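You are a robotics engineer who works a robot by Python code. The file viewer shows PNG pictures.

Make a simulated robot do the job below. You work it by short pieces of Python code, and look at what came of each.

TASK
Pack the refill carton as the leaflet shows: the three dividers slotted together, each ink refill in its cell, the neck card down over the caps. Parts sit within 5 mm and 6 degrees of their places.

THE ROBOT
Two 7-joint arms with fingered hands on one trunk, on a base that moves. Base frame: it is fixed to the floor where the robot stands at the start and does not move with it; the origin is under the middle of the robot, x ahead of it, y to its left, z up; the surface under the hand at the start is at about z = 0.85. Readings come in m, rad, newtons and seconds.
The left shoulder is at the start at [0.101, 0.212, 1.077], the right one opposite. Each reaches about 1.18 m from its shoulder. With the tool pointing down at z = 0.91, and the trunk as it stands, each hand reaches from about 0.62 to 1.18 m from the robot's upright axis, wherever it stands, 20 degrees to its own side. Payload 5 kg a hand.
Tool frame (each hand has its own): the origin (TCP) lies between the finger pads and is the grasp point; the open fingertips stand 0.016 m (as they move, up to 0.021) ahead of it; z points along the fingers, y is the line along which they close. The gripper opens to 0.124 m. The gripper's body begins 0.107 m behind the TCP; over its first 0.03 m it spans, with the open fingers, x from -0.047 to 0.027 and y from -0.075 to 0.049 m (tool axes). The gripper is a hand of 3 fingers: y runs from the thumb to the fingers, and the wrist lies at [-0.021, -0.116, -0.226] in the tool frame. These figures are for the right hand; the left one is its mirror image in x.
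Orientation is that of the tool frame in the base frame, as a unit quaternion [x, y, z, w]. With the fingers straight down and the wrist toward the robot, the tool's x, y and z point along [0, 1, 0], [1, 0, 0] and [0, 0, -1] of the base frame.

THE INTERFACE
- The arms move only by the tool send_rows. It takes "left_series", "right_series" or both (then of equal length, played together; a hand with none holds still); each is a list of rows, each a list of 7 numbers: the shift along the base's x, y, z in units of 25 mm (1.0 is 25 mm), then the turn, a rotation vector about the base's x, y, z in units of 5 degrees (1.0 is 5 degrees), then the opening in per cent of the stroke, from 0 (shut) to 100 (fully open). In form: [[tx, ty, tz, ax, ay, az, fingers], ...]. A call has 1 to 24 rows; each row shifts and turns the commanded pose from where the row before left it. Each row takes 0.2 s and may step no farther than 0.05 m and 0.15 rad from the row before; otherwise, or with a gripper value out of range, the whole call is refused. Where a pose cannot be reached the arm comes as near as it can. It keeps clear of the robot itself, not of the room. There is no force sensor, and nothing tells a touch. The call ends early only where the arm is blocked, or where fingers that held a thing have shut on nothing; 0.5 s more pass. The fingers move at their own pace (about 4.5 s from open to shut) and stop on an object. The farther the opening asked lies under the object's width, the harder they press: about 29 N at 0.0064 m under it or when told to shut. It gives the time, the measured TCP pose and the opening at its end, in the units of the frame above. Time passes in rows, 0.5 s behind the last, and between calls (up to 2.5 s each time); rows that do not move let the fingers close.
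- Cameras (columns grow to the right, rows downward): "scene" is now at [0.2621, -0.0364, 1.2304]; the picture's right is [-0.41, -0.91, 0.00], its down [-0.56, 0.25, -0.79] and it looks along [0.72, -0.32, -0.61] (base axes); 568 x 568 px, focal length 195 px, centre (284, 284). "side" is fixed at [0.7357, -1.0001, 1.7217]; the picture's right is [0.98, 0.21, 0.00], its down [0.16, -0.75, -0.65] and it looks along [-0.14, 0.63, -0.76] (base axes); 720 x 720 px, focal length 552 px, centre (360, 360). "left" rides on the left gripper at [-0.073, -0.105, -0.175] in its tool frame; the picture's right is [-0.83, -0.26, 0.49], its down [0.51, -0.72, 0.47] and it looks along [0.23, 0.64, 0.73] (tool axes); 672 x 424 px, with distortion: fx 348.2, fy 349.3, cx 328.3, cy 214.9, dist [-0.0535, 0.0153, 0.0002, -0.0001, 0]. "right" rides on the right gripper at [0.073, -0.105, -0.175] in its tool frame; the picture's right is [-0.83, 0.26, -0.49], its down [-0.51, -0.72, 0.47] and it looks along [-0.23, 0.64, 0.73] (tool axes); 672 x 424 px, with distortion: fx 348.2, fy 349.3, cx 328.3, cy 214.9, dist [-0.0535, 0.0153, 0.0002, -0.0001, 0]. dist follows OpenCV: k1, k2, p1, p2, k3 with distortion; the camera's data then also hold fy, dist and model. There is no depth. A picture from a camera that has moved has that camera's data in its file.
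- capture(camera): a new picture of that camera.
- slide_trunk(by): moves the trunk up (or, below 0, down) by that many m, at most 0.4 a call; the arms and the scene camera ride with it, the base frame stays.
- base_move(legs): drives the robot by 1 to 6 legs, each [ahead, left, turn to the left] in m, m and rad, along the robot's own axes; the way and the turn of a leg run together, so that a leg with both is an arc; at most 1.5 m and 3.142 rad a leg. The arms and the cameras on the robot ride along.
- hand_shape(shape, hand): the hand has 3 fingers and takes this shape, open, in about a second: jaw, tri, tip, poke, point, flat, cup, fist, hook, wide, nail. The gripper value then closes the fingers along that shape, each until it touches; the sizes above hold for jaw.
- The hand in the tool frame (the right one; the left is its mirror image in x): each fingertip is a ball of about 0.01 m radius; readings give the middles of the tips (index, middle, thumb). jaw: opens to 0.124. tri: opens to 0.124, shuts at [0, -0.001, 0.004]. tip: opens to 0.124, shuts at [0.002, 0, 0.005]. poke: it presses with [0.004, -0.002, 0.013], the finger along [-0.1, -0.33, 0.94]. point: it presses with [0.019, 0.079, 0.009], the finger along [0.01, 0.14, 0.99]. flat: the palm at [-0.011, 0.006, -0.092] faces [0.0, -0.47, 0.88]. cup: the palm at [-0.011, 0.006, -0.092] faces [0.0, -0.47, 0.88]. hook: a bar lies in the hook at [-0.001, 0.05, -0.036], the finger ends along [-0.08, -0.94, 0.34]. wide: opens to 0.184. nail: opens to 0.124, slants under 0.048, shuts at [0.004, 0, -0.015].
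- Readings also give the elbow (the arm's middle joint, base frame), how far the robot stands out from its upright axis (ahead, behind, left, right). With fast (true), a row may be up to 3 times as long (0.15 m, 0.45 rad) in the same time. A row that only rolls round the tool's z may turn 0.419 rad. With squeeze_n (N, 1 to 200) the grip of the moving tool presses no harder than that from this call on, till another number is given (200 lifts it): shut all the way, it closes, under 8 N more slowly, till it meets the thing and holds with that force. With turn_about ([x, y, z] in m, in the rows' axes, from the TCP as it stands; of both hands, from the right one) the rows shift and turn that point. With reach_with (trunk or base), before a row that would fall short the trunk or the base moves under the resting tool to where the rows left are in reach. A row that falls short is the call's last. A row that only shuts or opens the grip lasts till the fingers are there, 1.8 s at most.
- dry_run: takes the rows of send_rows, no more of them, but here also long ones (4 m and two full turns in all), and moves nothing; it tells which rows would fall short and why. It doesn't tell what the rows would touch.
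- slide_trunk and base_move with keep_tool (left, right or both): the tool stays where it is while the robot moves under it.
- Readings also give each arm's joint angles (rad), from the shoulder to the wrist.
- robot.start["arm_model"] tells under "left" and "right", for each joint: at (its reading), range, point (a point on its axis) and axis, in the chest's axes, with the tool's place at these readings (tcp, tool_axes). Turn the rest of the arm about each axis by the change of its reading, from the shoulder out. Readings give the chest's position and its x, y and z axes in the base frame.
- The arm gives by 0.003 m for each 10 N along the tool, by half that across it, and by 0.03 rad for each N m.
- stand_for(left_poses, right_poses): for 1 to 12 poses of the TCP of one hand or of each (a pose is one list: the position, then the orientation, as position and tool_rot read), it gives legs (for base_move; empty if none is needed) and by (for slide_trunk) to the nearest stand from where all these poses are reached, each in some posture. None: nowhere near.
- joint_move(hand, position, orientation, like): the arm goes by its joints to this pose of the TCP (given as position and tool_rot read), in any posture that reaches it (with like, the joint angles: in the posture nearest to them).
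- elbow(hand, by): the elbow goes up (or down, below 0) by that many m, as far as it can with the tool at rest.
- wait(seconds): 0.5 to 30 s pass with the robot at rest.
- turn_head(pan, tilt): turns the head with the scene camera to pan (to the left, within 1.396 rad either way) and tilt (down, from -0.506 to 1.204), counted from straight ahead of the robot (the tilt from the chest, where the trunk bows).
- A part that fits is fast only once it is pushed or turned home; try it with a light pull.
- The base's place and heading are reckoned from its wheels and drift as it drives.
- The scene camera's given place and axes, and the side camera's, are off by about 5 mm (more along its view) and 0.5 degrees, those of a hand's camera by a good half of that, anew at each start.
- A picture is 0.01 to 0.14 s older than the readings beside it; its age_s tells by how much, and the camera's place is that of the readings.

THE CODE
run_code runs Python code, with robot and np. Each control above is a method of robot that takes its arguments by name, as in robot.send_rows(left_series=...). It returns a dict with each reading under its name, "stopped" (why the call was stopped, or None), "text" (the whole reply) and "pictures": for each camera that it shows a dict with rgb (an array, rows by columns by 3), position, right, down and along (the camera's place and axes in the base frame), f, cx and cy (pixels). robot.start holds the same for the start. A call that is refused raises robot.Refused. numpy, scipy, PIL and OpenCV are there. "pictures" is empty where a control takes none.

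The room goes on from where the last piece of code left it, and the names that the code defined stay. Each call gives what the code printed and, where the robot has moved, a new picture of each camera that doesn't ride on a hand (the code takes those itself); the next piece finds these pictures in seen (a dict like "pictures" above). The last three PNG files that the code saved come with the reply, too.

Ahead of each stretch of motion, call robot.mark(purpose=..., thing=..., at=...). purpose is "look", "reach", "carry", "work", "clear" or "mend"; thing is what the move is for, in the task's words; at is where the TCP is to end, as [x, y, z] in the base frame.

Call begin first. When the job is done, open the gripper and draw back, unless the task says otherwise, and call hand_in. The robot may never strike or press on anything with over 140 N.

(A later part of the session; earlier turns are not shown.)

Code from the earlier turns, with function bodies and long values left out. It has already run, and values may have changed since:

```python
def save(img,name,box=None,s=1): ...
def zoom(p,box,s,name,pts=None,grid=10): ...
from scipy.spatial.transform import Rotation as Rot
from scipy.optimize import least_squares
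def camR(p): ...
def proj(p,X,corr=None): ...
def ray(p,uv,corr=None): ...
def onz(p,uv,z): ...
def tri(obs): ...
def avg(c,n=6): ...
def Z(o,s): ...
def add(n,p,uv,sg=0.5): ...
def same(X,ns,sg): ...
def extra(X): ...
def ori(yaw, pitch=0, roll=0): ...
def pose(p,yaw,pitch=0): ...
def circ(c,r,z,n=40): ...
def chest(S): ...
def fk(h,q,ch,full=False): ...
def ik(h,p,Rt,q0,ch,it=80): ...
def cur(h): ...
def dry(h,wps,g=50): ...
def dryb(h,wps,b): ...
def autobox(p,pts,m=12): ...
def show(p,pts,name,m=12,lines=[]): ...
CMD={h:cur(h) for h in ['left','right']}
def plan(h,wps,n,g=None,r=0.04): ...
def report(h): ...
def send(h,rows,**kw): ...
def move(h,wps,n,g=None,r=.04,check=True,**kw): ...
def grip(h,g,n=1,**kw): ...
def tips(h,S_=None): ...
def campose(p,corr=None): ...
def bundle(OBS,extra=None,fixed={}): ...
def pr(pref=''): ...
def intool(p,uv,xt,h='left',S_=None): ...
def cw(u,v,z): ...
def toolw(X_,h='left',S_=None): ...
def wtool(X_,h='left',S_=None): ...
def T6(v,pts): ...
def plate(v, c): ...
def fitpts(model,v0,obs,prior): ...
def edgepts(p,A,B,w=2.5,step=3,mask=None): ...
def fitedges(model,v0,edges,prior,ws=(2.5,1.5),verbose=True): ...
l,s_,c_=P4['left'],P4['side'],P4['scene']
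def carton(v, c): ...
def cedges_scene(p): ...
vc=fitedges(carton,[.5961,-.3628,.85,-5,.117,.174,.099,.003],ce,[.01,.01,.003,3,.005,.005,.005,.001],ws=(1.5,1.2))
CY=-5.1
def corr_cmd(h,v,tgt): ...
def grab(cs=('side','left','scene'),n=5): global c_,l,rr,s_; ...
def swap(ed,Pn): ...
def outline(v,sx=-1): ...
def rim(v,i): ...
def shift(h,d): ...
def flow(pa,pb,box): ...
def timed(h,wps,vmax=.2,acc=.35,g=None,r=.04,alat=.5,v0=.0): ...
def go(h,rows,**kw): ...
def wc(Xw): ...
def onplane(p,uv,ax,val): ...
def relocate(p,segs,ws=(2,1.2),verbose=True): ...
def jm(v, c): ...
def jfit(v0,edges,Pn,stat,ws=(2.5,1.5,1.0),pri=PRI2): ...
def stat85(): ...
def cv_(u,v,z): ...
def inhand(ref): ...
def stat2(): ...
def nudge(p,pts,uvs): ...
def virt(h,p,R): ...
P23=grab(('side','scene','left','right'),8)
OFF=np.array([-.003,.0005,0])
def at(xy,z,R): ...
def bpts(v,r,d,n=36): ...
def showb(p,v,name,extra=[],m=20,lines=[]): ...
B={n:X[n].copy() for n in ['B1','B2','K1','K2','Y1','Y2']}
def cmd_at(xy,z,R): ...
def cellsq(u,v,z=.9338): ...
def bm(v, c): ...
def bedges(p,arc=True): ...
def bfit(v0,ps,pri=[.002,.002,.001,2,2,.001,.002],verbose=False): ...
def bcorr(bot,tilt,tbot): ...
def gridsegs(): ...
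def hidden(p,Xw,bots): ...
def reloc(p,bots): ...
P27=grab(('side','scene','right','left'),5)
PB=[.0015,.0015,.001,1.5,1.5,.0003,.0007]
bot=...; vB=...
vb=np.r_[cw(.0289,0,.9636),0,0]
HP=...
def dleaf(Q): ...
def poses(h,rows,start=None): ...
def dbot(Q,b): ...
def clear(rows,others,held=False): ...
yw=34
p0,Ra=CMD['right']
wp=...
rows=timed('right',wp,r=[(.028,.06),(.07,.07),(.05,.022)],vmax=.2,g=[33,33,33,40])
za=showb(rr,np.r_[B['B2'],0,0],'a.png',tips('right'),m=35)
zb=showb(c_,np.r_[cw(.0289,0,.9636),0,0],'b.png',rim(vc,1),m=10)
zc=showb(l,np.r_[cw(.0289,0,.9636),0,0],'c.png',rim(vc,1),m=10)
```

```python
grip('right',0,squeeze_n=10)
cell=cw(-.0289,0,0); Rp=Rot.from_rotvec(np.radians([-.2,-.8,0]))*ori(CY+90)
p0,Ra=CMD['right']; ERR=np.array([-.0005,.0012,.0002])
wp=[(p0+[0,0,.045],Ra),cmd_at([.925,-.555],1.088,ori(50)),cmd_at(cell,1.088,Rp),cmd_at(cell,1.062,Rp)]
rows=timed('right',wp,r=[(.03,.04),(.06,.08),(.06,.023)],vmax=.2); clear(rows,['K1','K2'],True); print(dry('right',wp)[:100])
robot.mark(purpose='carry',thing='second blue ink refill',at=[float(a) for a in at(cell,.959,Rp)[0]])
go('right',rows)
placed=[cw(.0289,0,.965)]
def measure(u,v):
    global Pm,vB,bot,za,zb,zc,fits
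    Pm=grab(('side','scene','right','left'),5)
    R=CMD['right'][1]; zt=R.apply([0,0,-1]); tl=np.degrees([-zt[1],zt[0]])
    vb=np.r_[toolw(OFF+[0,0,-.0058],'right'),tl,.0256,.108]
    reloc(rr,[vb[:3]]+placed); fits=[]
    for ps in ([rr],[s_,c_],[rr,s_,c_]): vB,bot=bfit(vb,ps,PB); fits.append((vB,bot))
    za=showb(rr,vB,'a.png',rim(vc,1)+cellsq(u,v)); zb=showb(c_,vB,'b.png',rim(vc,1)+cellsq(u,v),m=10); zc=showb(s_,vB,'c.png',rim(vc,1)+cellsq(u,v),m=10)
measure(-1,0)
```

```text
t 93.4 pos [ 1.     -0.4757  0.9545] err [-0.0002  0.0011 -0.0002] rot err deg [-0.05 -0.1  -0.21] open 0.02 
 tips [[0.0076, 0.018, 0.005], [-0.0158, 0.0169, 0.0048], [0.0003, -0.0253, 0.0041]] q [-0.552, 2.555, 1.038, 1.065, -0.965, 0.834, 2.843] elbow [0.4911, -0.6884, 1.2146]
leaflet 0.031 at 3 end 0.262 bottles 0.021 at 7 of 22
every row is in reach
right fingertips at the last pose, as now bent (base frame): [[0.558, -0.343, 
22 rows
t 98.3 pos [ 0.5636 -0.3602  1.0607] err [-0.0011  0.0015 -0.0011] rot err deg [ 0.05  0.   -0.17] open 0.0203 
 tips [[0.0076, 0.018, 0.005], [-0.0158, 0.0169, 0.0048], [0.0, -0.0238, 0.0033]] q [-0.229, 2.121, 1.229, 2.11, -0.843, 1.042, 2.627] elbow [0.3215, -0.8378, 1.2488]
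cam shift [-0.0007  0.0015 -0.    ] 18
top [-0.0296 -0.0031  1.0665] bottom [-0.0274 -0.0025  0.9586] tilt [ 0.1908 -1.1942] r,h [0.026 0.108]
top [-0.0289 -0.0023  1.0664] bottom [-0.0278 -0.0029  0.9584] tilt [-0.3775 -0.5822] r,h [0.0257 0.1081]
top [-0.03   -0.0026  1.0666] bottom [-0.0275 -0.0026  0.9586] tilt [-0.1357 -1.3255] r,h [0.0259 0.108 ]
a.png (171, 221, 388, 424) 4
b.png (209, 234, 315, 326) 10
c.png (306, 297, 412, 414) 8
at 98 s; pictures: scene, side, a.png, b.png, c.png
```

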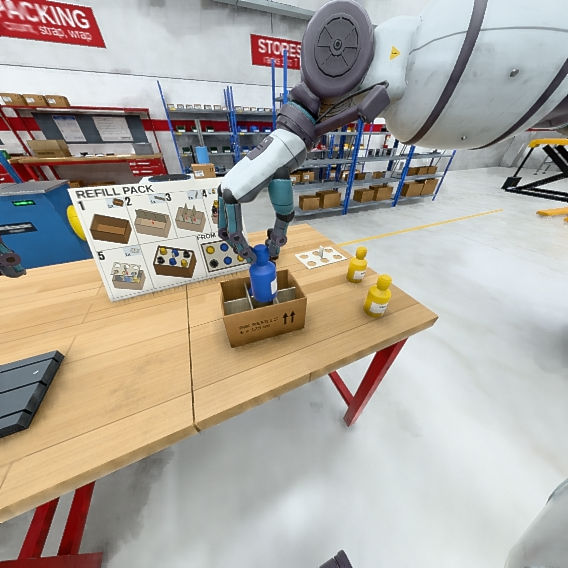

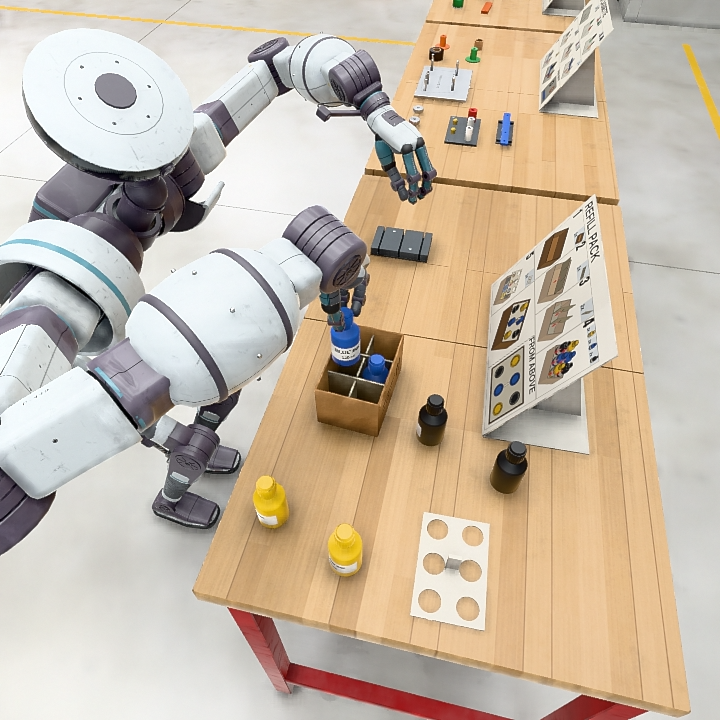

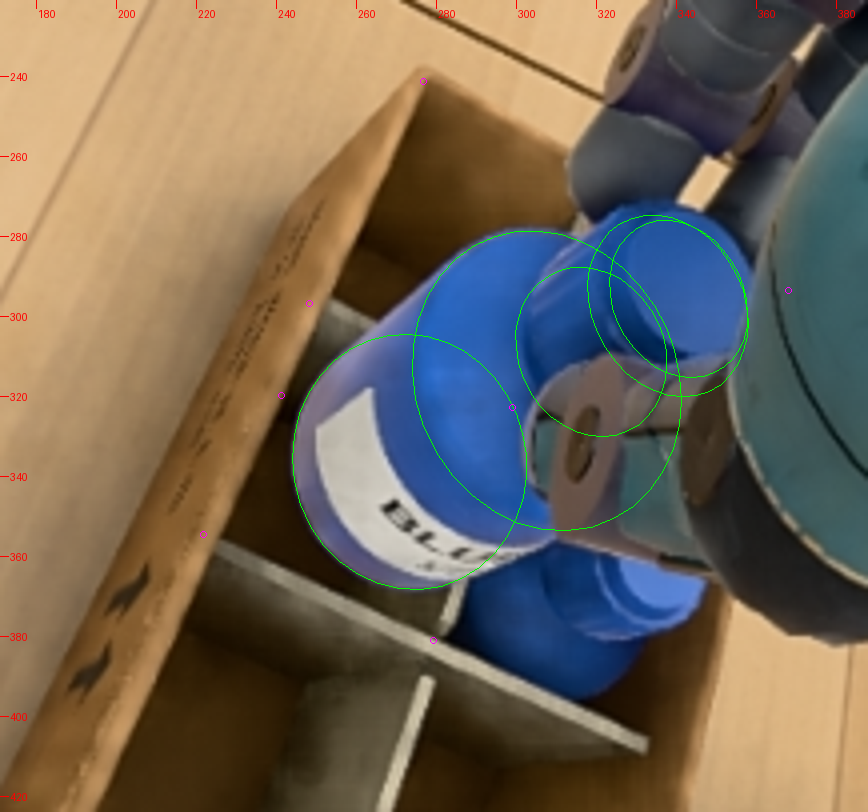

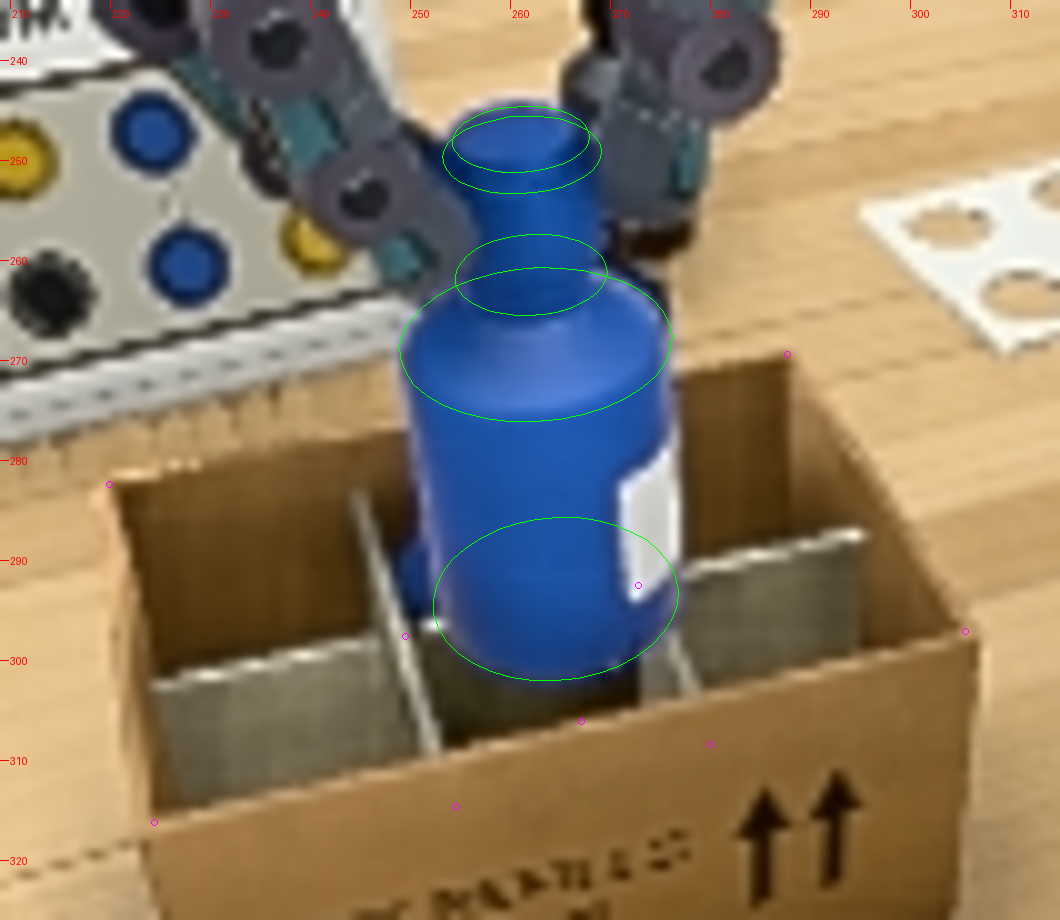

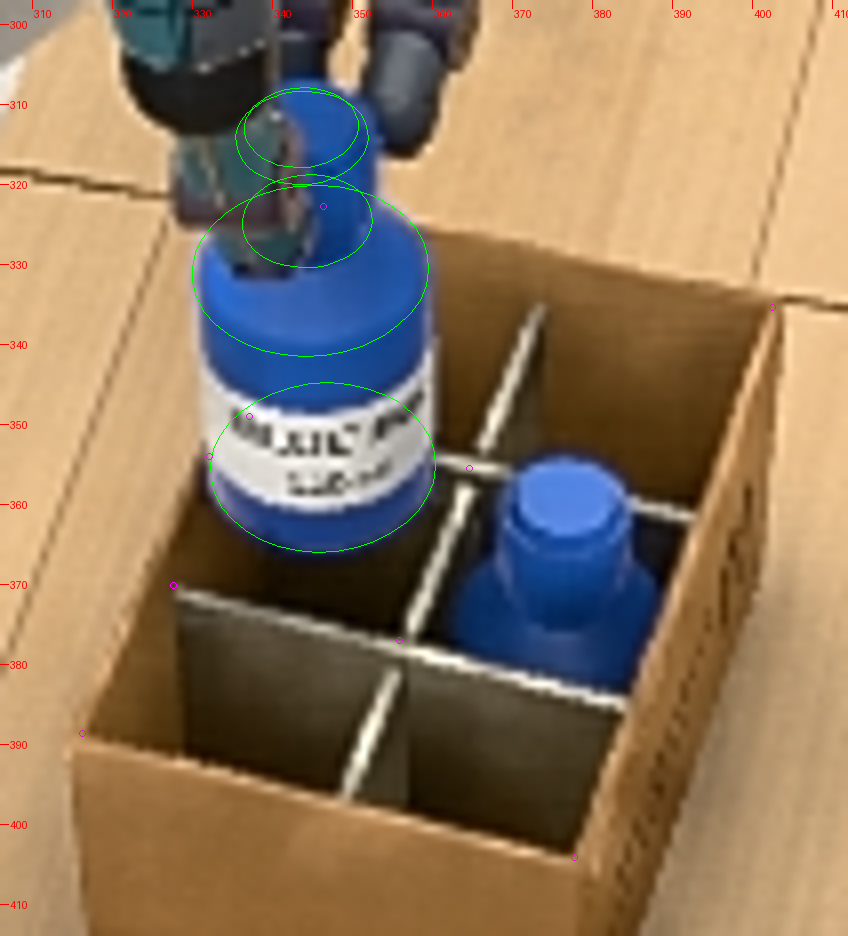

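```python
def insert(u,v,bot,tilt,ztcp):
    """down to the cell's mouth, measure, then down to ztcp"""
    move('right',[bcorr(bot,tilt,cw(u,v,bot[2]-.005)),bcorr(bot,tilt,cw(u,v,.939))],4,r=.002)
    ref=rr; measure(u,v); a=flow(ref,rr,(322,276,352,303)); print('in hand',a)
    b=wc((fits[0][1]+fits[1][1]+fits[2][1])/3); e=np.array([u,v])-b[:2]; print('error',e,b[2])
    if abs(e).max()>.0022 or np.abs(fits[0][1]-fits[1][1])[:2].max()>.002 or b[2]>.942: print('held'); return False
    return down(e*.8,ztcp)
def down(e,ztcp):
    dz=ztcp-CMD['right'][0][2]; ref=rr
    move('right',[shift('right',cv_(e[0],e[1],-.003)),shift('right',cv_(e[0],e[1],dz))],9,r=.002)
    grab(('side','scene','right','left'),4)
    print('in hand',flow(ref,rr,(322,276,352,303)),'carton',flow(P23['left'],l,(515,165,670,240)),flow(P23['scene'],c_,(225,318,310,350)))
    vb=np.r_[toolw(OFF+[0,0,-.0065],'right'),0,0]
    showb(rr,vb,'a.png',rim(vc,1)); showb(c_,vb,'b.png',rim(vc,1),m=14); showb(l,vb,'c.png',rim(vc,1),m=14); return True
insert(-.0286,0,cw(-.0276,-.0027,.9585),[0,-.6],.9585)
```

```text
t 99.4 pos [ 0.5642 -0.3577  1.0418] err [-0.0008  0.0012 -0.0005] rot err deg [-0.26  0.11 -0.29] open 0.0203 
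 tips [[0.0076, 0.018, 0.005], [-0.0158, 0.0169, 0.0048], [0.0, -0.0238, 0.0033]] q [-0.241, 2.124, 1.203, 2.124, -0.857, 1.018, 2.625] elbow [0.3251, -0.8363, 1.2463]
cam shift [-0.0002  0.0011 -0.    ] 18
top [-0.0271  0.004   1.0484] bottom [-0.0254  0.004   0.9408] tilt [-0.1071 -0.8834] r,h [0.0273 0.1077]
top [-0.0318 -0.0033  1.0479] bottom [-0.0253  0.0008  0.9404] tilt [ 1.9018 -3.6428] r,h [0.0261 0.1078]
top [-0.0328 -0.0046  1.0486] bottom [-0.0259  0.0037  0.9417] tilt [ 4.0587 -4.069 ] r,h [0.0265 0.1075]
a.png (178, 214, 401, 424) 4
b.png (209, 243, 315, 326) 10
c.png (306, 305, 412, 414) 9
in hand (array([-0.02,  0.08]), 0.993)
error [-0.0031 -0.0028] 0.9409545044513369
held
at 99 s; pictures: scene, side, a.png, b.png, c.png
```

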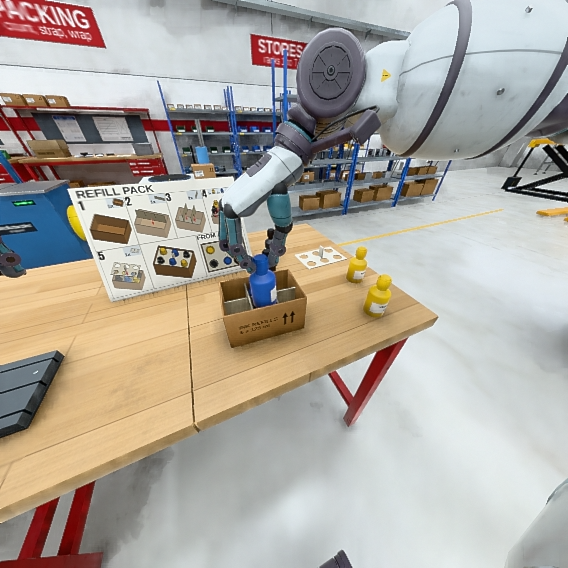

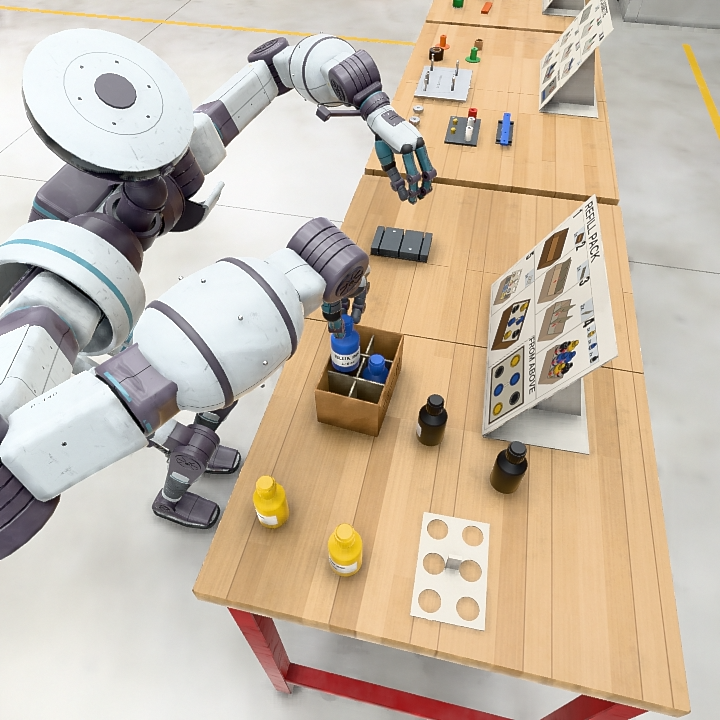

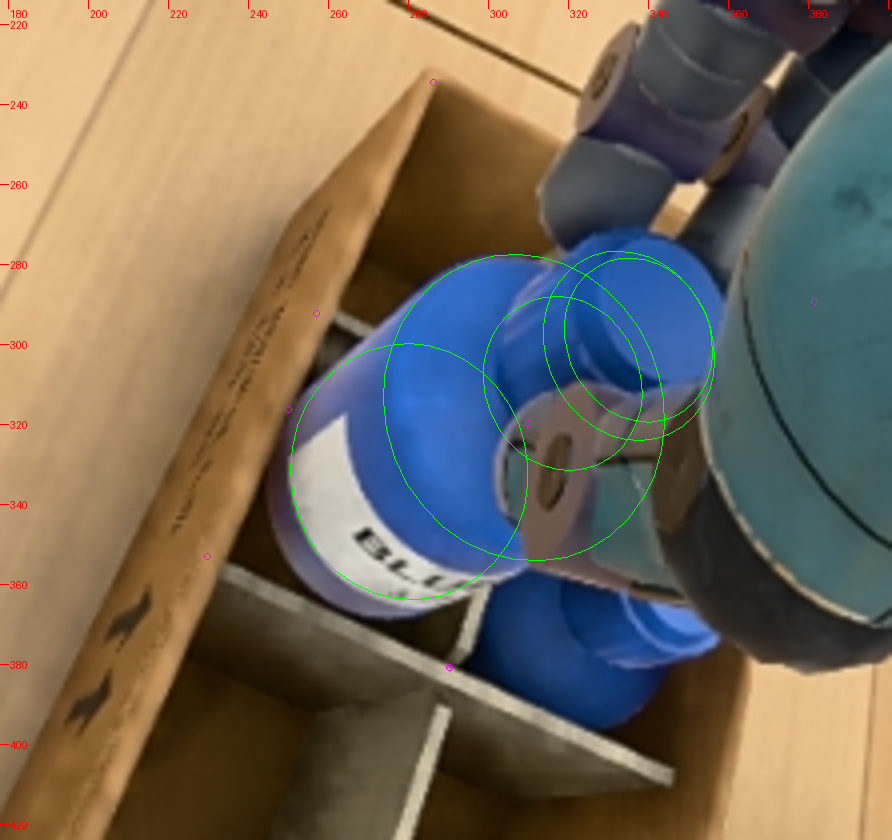

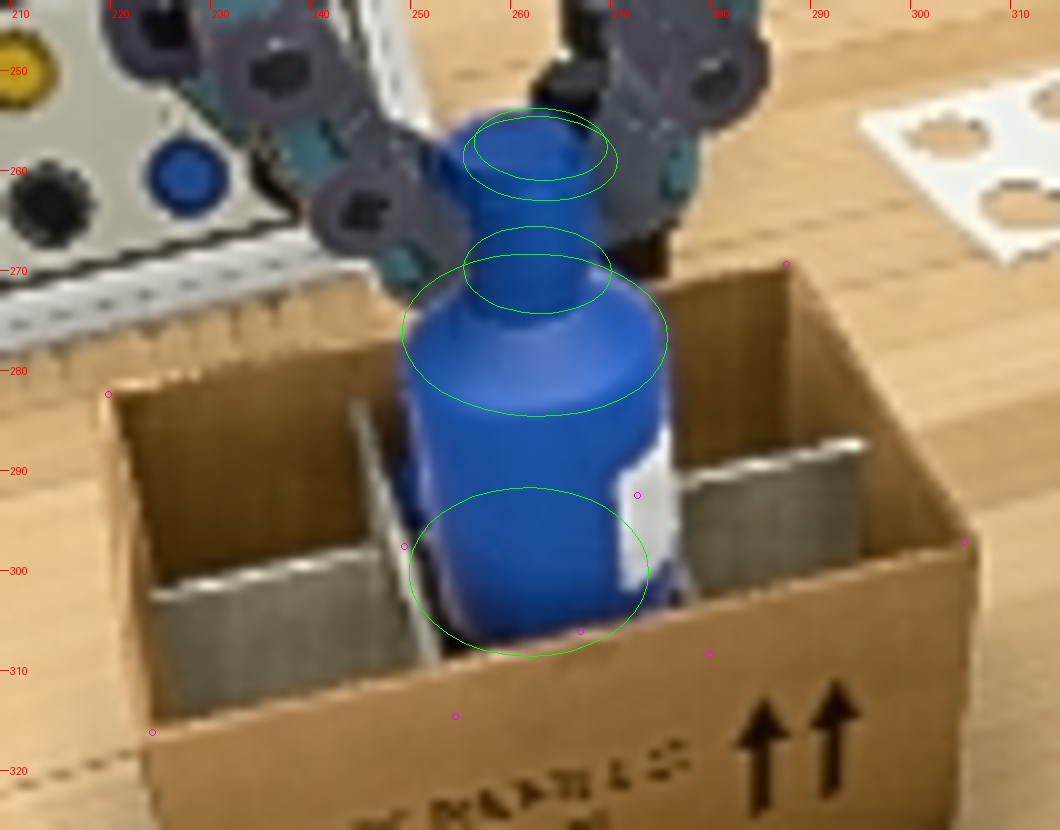

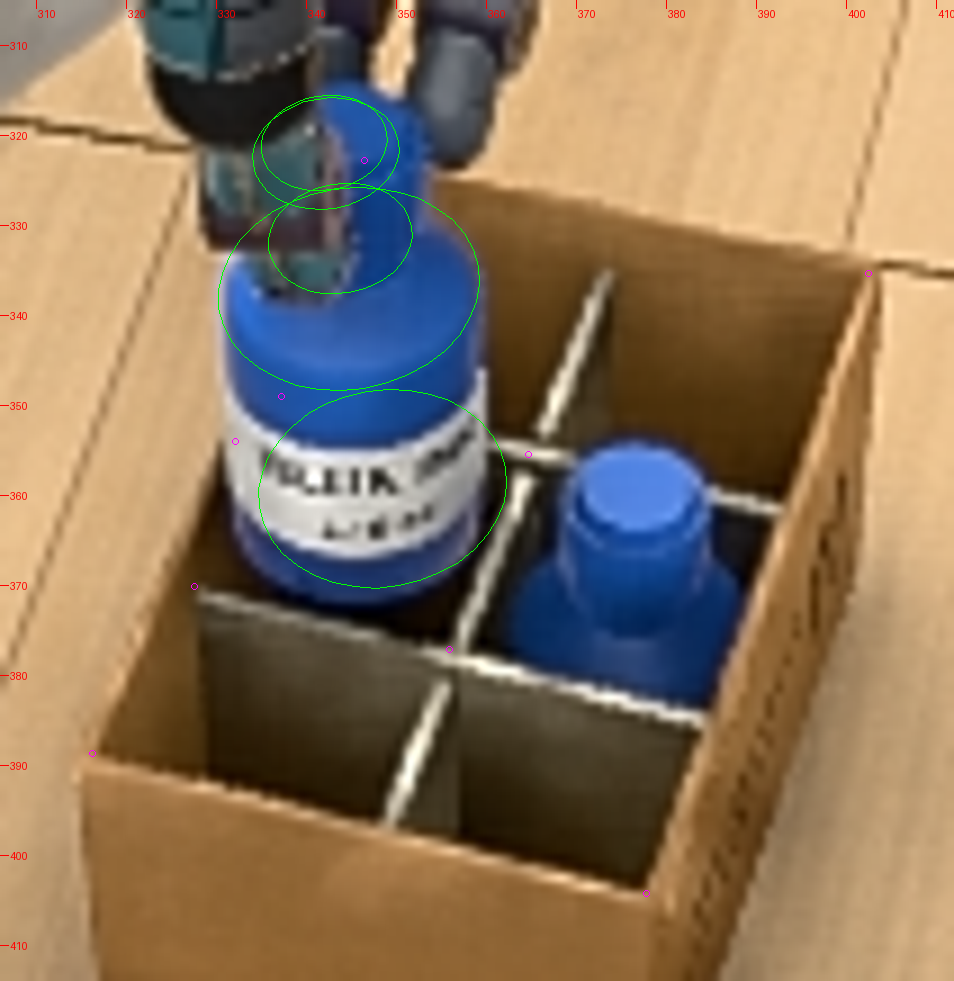

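```python
z=Z((171,221),4); ex=[z(293,0)[0],z(527,0)[0],z(0,334)[1],z(0,589)[1]]
def f(x):
    u=proj(rr,circ(cw(x[0],x[1],0),.0259,.9395,200)); return np.array([u[:,0].min(),u[:,0].max(),u[:,1].min(),u[:,1].max()])-ex
s=least_squares(f,[-.029,0],x_scale=1e-3); print(s.x,s.fun)
def tocam(p,Xw): o,R=campose(p); return (Xw-o)@R
def fromcam(p,c): o,R=campose(p); return o+R@c
def insert(u,v,bot,tilt,ztcp):
    ref=rr; c=tocam(ref,bot)
    move('right',[bcorr(bot,tilt,cw(u,v,bot[2]-.005)),bcorr(bot,tilt,cw(u,v,.939))],4 if bot[2]<.965 else 6,r=.002)
    grab(('side','scene','right','left'),5); reloc(rr,[cw(u,v,1.048)]+placed)
    a=flow(ref,rr,(322,276,352,303)); print('in hand',a)
    b=wc(fromcam(rr,c)); e=np.array([u,v])-b[:2]; print('error',e,b[2])
    if abs(e).max()>.0022 or a is None or abs(a[0]).max()>.7:
        vb=np.r_[cw(b[0],b[1],b[2]+.108),0,0]; showb(rr,vb,'a.png',rim(vc,1)); showb(c_,vb,'b.png',rim(vc,1),m=14); showb(s_,vb,'c.png',rim(vc,1),m=14); print('held'); return False
    return down(e*.8,ztcp)
e=np.array([-.0286,0])-s.x
if abs(e).max()<.002: down(e*.8,.9585)
```

```text
[-0.0293 -0.0013] [-0.1686  0.2428 -0.4904  0.403 ]
t 101.7 pos [ 0.5647 -0.3572  0.9605] err [-0.001   0.0007  0.002 ] rot err deg [-0.15 -0.01 -0.29] open 0.0205 
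 tips [[0.0076, 0.018, 0.005], [-0.0158, 0.0169, 0.0048], [0.0, -0.0238, 0.0033]] q [-0.342, 2.105, 1.138, 2.187, -0.983, 0.901, 2.618] elbow [0.3326, -0.8404, 1.2177]
in hand (array([0.61, 0.56]), 0.965) carton (array([-0.42,  0.16]), 0.998) (array([-0.04, -0.05]), 0.982)
a.png (215, 168, 461, 424) 3
b.png (205, 255, 319, 348) 10
c.png (511, 36, 672, 203) 5
at 102 s; pictures: scene, side, a.png, b.png, c.png
```

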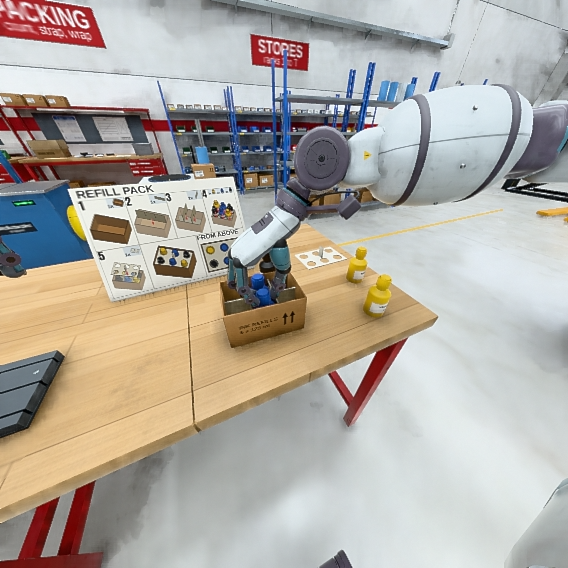

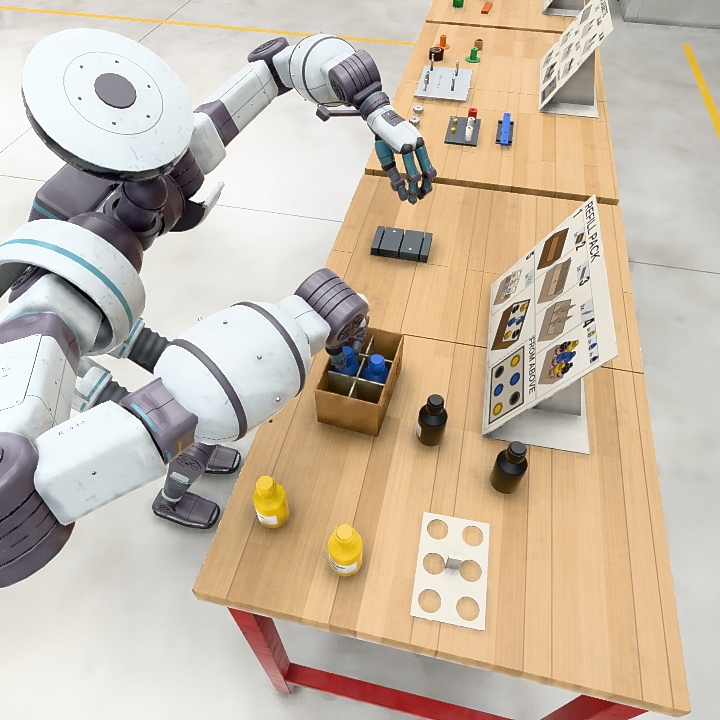

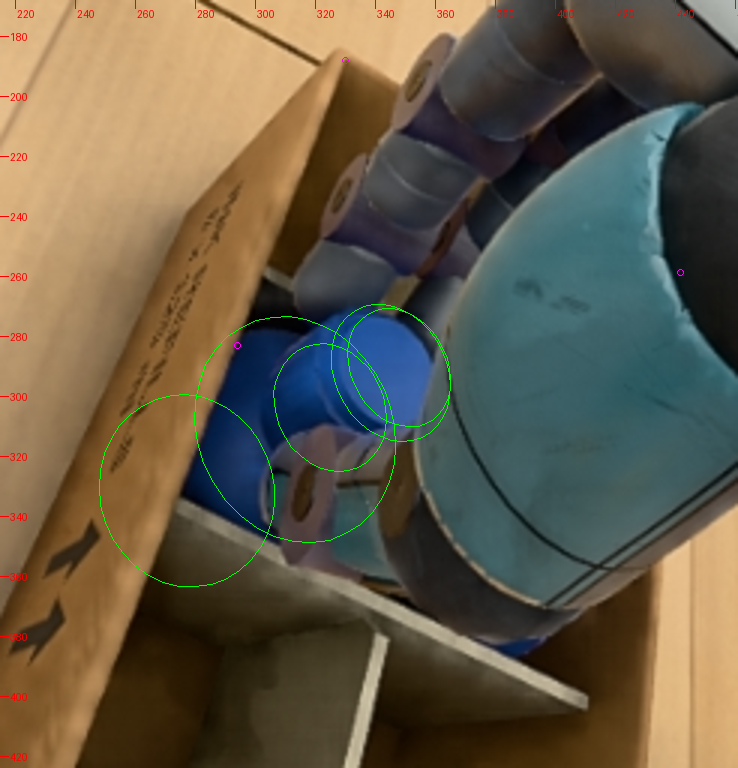

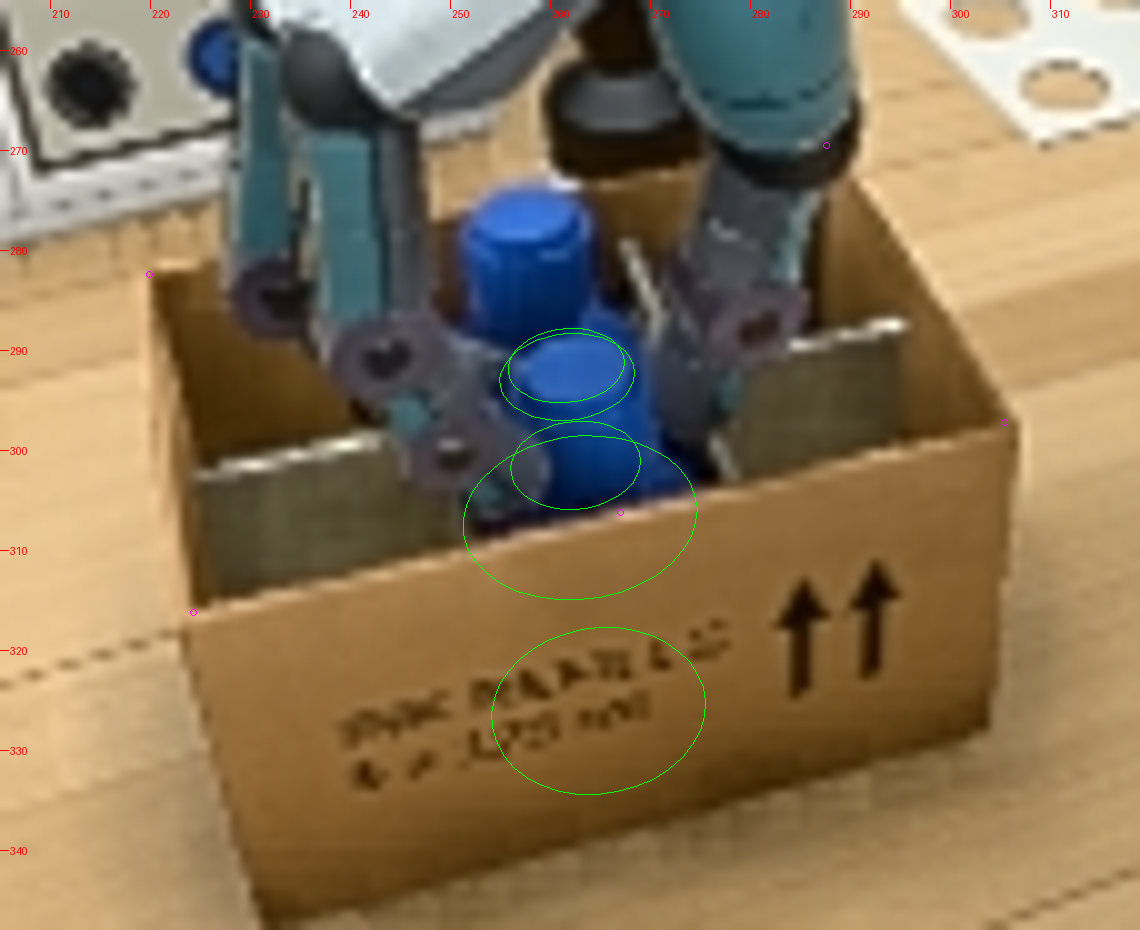

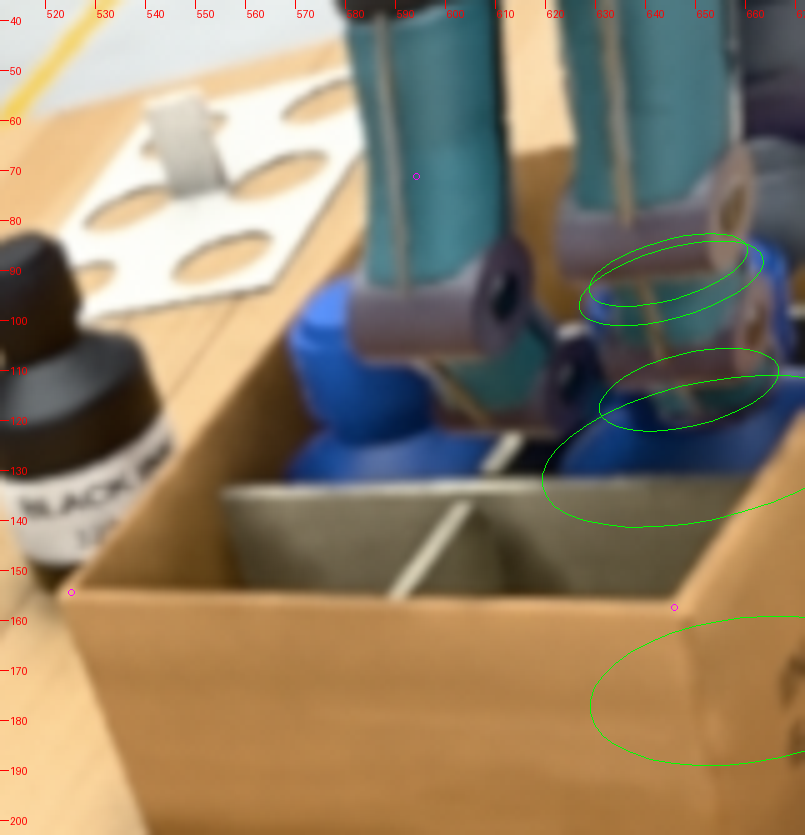

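```python
placed=[cw(.0289,0,.965),cw(-.0289,0,.965)]
p0,Ra=CMD['right']
for n,(u,v) in dict(K2=(-.0289,.0573),K1=(.0289,-.0573),Y2=(.0289,.0573),Y1=(-.0289,-.0573)).items():
    for yg,yp in ((50,40),(85,125),(110,125)):
        c=cw(u,v,0)
        print(n,yg,yp,dry('right',[(p0+[0,0,.05],Ra),cmd_at(B[n],1.0,ori(yg)),cmd_at(B[n],.9565,ori(yg)),cmd_at(B[n],1.092,ori(yg)),cmd_at(c,1.092,ori(yp)),cmd_at(c,.965,ori(yp))]).split('\n')[0][:140])
```

```text
K2 50 40 right hand would fall short: row 5, 6 (row 5: joint 2, 7 at its end (1 is at the shoulder); short by 0.091 m and 0.052 rad; another posture 
K2 85 125 every row is in reach
K2 110 125 right hand would fall short: row 4 (row 4: joint 2 at its end (1 is at the shoulder); short by 0.064 m and 0.0 rad; another posture of the a
K1 50 40 every row is in reach
K1 85 125 every row is in reach
K1 110 125 every row is in reach
Y2 50 40 right hand would fall short: row 5, 6 (row 5: joint 2, 7 at its end (1 is at the shoulder); short by 0.058 m and 0.035 rad; another posture 
Y2 85 125 every row is in reach
Y2 110 125 every row is in reach
Y1 50 40 every row is in reach
Y1 85 125 every row is in reach
Y1 110 125 every row is in reach
at 102 s; pictures: scene, side
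```

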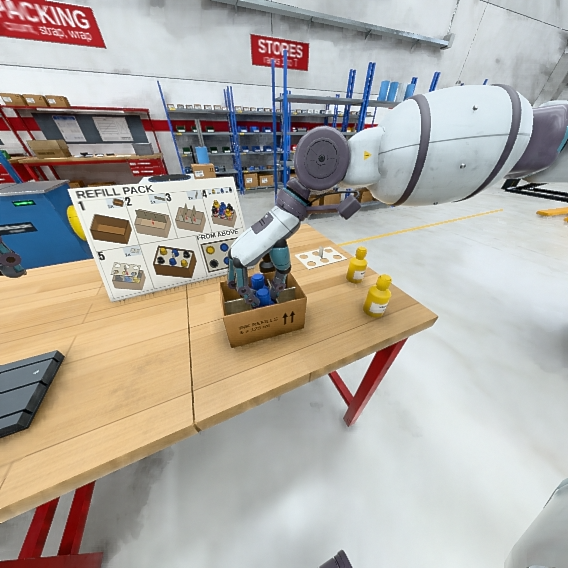

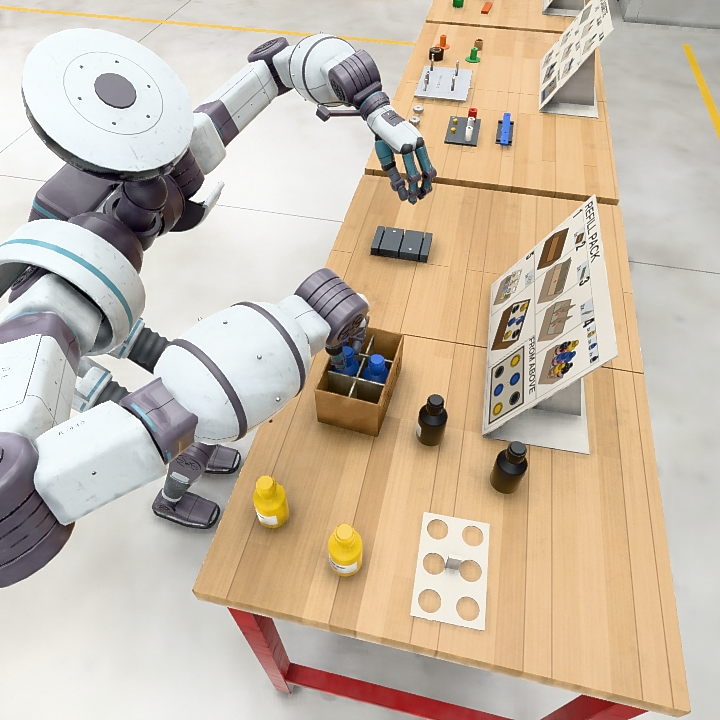

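```python
B['B1']=placed[0]; B['B2']=placed[1]
ERR=np.array([-.0006,.0012,.0001])
NAMES=dict(K1='black ink refill',K2='second black ink refill',Y1='second yellow ink refill',Y2='yellow ink refill')
def fetch(n,yg,prev,gopen=33,via=[]):
    global za
    p0,Ra=CMD['right']
    wp=[(np.r_[p0[:2],1.012],Ra)]+via+[cmd_at(B[n],1.007,ori(yg)),cmd_at(B[n],.9565,ori(yg))]
    rows=timed('right',wp,r=[(.025,.06)]+[(.07,.07)]*len(via)+[(.06,.024)],vmax=.2,g=[gopen]*3+[40]); clear(rows[3:],list(B)); t=dry('right',wp)
    assert t.startswith('every'),t
    robot.mark(purpose='clear',thing=prev,at=[float(a) for a in wp[0][0]])
    grip('right',gopen)
    robot.mark(purpose='reach',thing=NAMES[n],at=[float(a) for a in wp[-1][0]])
    go('right',rows)
    grab(('side','scene','right','left'),5)
    za=showb(rr,np.r_[B[n],0,0],'a.png',tips('right'),m=35); print('cap in tool',wtool(B[n],'right'))
    L=[circ(b,.012,b[2]) for b in placed]
    show(c_,rim(vc,1),'b.png',m=16,lines=L); show(l,rim(vc,1),'c.png',m=16,lines=L)
    print('carton',flow(P23['left'],l,(515,165,670,240)),flow(P23['scene'],c_,(225,318,310,350)))
fetch('K1',100,'second blue ink refill')
```

```text
leaflet 0.104 at 10 end 0.104 bottles -0.002 at 10 of 11
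t 103.1 pos [ 0.5651 -0.3559  0.9578] err [-0.0006  0.002  -0.0007] rot err deg [-0.15 -0.01 -0.29] open 0.0406 
 tips [[0.008, 0.03, 0.0046], [-0.0163, 0.0297, 0.0049], [0.0004, -0.0327, 0.0037]] q [-0.342, 2.105, 1.138, 2.189, -0.984, 0.899, 2.62] elbow [0.3354, -0.8462, 1.2153]
14 rows
t 106.2 pos [ 0.7391 -0.4301  0.9565] err [0.0006 0.0021 0.0001] rot err deg [ 0.   -0.   -0.36] open 0.0473 
 tips [[0.0093, 0.0338, 0.0054], [-0.0153, 0.0343, 0.0047], [-0.0002, -0.0349, 0.0037]] q [-0.557, 2.267, 1.246, 1.6, -0.744, 1.239, 1.972] elbow [0.4106, -0.7932, 1.1892]
a.png (211, 209, 400, 398) 5
cap in tool [-0.0017 -0.0002 -0.0041]
b.png box (204, 253, 321, 332) scale 9
c.png box (509, 34, 672, 173) scale 7
carton (array([-0.44, -0.04]), 0.997) (array([ 0.12, -0.  ]), 0.992)
at 106 s; pictures: scene, side, a.png, b.png, c.png
```

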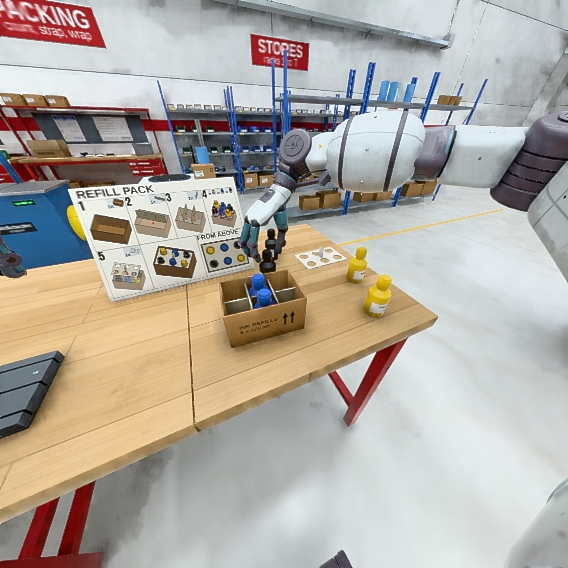

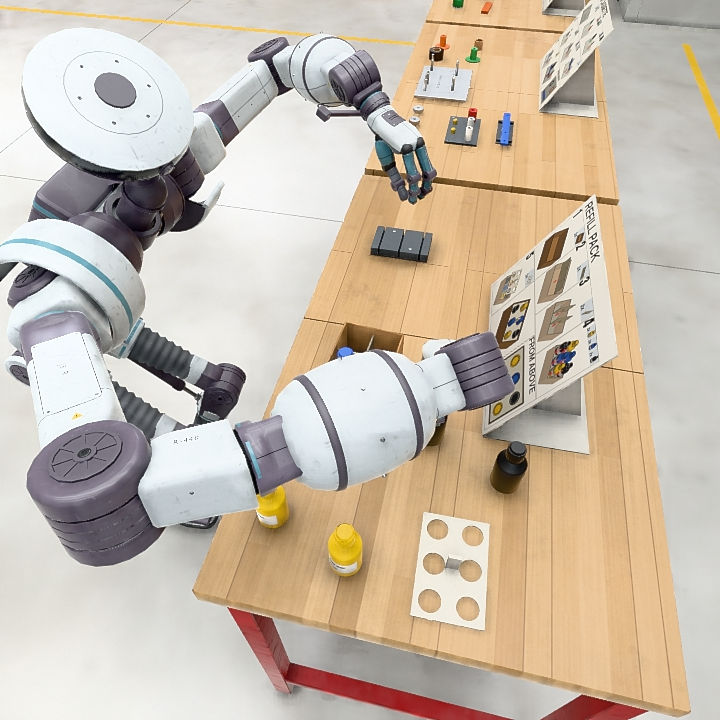

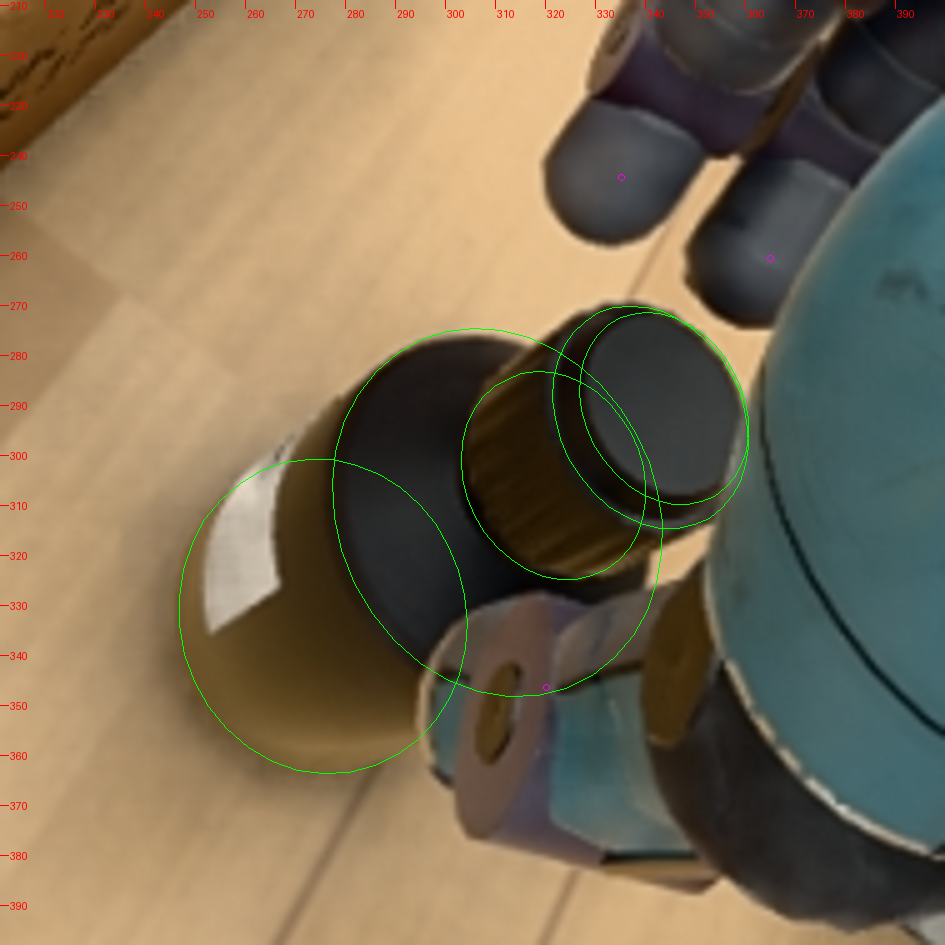

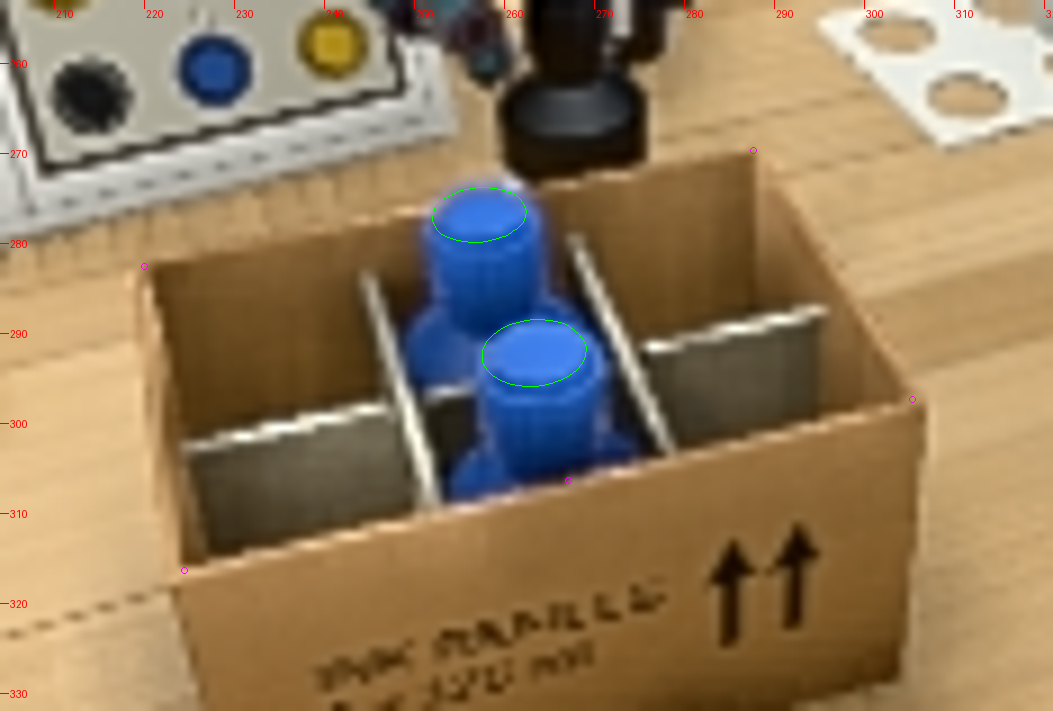

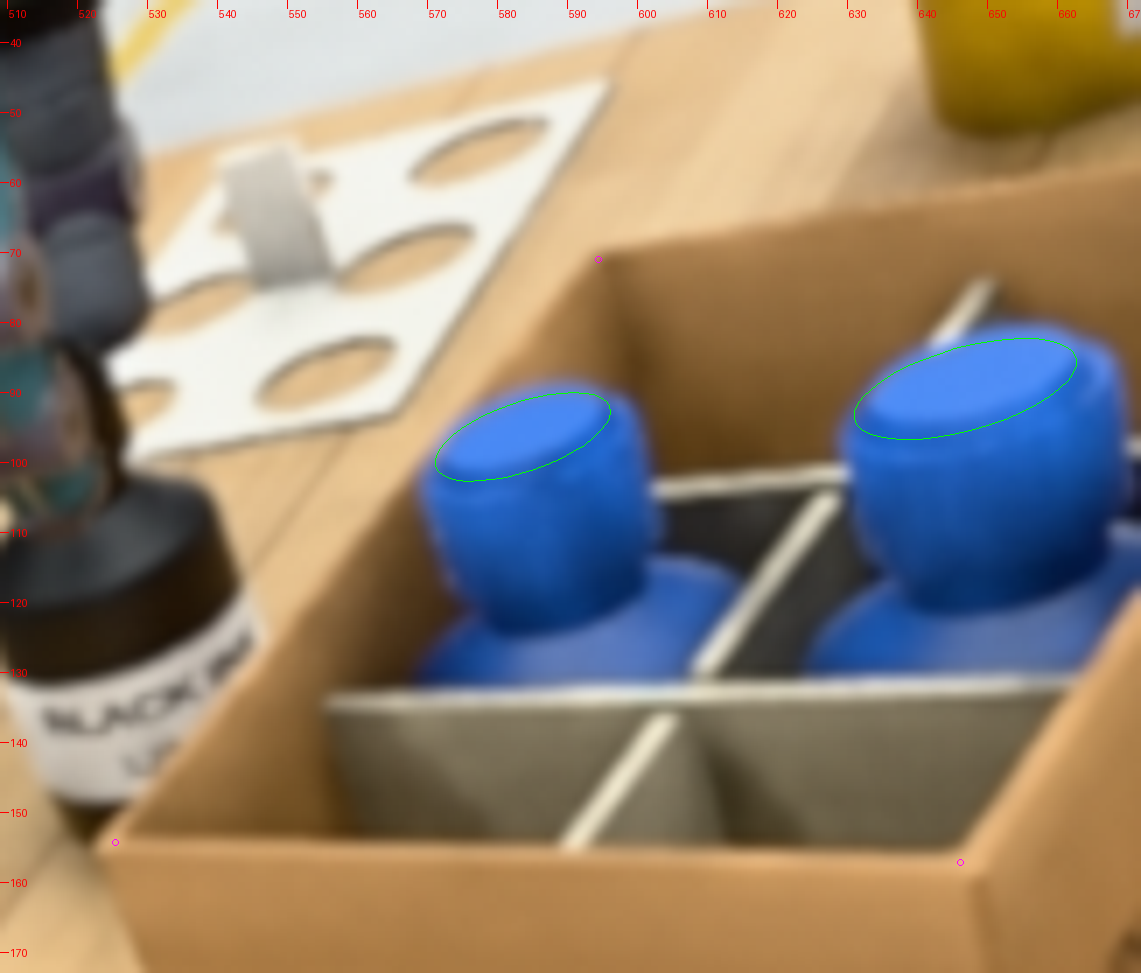

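```python
def carry(n,u,v,yp,via=[]):
    grip('right',0,squeeze_n=10)
    cell=cw(u,v,0); Rp=ori(yp); p0,Ra=CMD['right']
    cell=cell-Rp.apply([0,-.0015,0])
    wp=[(np.r_[p0[:2],1.094],Ra)]+via+[cmd_at(cell,1.094,Rp),cmd_at(cell,1.066,Rp)]
    rows=timed('right',wp,r=[(.06,.07)]+[(.07,.07)]*len(via)+[(.045,.024)],vmax=.2); clear(rows,[k for k in B if k!=n],True)
    t=dry('right',wp); assert t.startswith('every'),t
    robot.mark(purpose='carry',thing=NAMES[n],at=[float(a) for a in at(cell,.965,Rp)[0]])
    go('right',rows); measure(u,v)
def measure(u,v):
    global Pm,vB,bot,za,zb,zc,fits
    Pm=grab(('side','scene','right','left'),5)
    R=CMD['right'][1]; zt=R.apply([0,0,-1]); tl=np.degrees([-zt[1],zt[0]])
    vb=np.r_[toolw([-.0025,-.001,-.004],'right'),tl,.0257,.108]
    reloc(rr,[vb[:3]]+placed); fits=[]
    for ps in ([rr],[s_,c_],[l,c_],[rr,c_]): vB,bot=bfit(vb,ps,PB); fits.append((vB,bot))
    za=showb(rr,vB,'a.png',rim(vc,1)+cellsq(u,v)); zb=showb(c_,vB,'b.png',rim(vc,1)+cellsq(u,v),m=10); zc=showb(s_,vB,'c.png',rim(vc,1)+cellsq(u,v),m=10)
carry('K1',-.0287,.0574,125)
```

```text
t 108.1 pos [ 0.739  -0.4302  0.9563] err [ 0.0005  0.002  -0.0001] rot err deg [ 0.11  0.01 -0.36] open 0.0212 
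 tips [[0.0088, 0.0175, 0.0045], [-0.0149, 0.0196, 0.0047], [-0.0006, -0.0244, 0.003]] q [-0.557, 2.267, 1.244, 1.6, -0.744, 1.239, 1.97] elbow [0.4106, -0.7932, 1.1892]
leaflet 0.07 at 0 end 0.261 bottles 0.017 at 14 of 16
16 rows
t 111.8 pos [ 0.5688 -0.3021  1.0653] err [-0.0013  0.0031 -0.0006] rot err deg [-0.03  0.11 -0.2 ] open 0.0203 
 tips [[0.0098, 0.0168, 0.0049], [-0.017, 0.0181, 0.0043], [-0.0006, -0.0244, 0.003]] q [-0.408, 2.361, 1.372, 1.894, -0.585, 1.337, 1.995] elbow [0.4222, -0.7626, 1.258]
cam shift [-0.001   0.0001  0.0001] 35
top [-0.0293  0.0601  1.0696] bottom [-0.0276  0.0593  0.9617] tilt [-0.5248 -0.8848] r,h [0.0258 0.1079]
top [-0.0222  0.0596  1.0696] bottom [-0.0309  0.0575  0.9622] tilt [-0.7023  4.7118] r,h [0.0254 0.1078]
top [-0.0286  0.0613  1.069 ] bottom [-0.0284  0.0554  0.961 ] tilt [-3.1487  0.1892] r,h [0.0248 0.1081]
top [-0.0296  0.0586  1.0695] bottom [-0.0277  0.0587  0.9616] tilt [-0.0431 -1.0232] r,h [0.0252 0.1079]
a.png (42, 252, 379, 424) 3
b.png (204, 238, 315, 331) 10
c.png (306, 273, 412, 414) 7
at 112 s; pictures: scene, side, a.png, b.png, c.png
```

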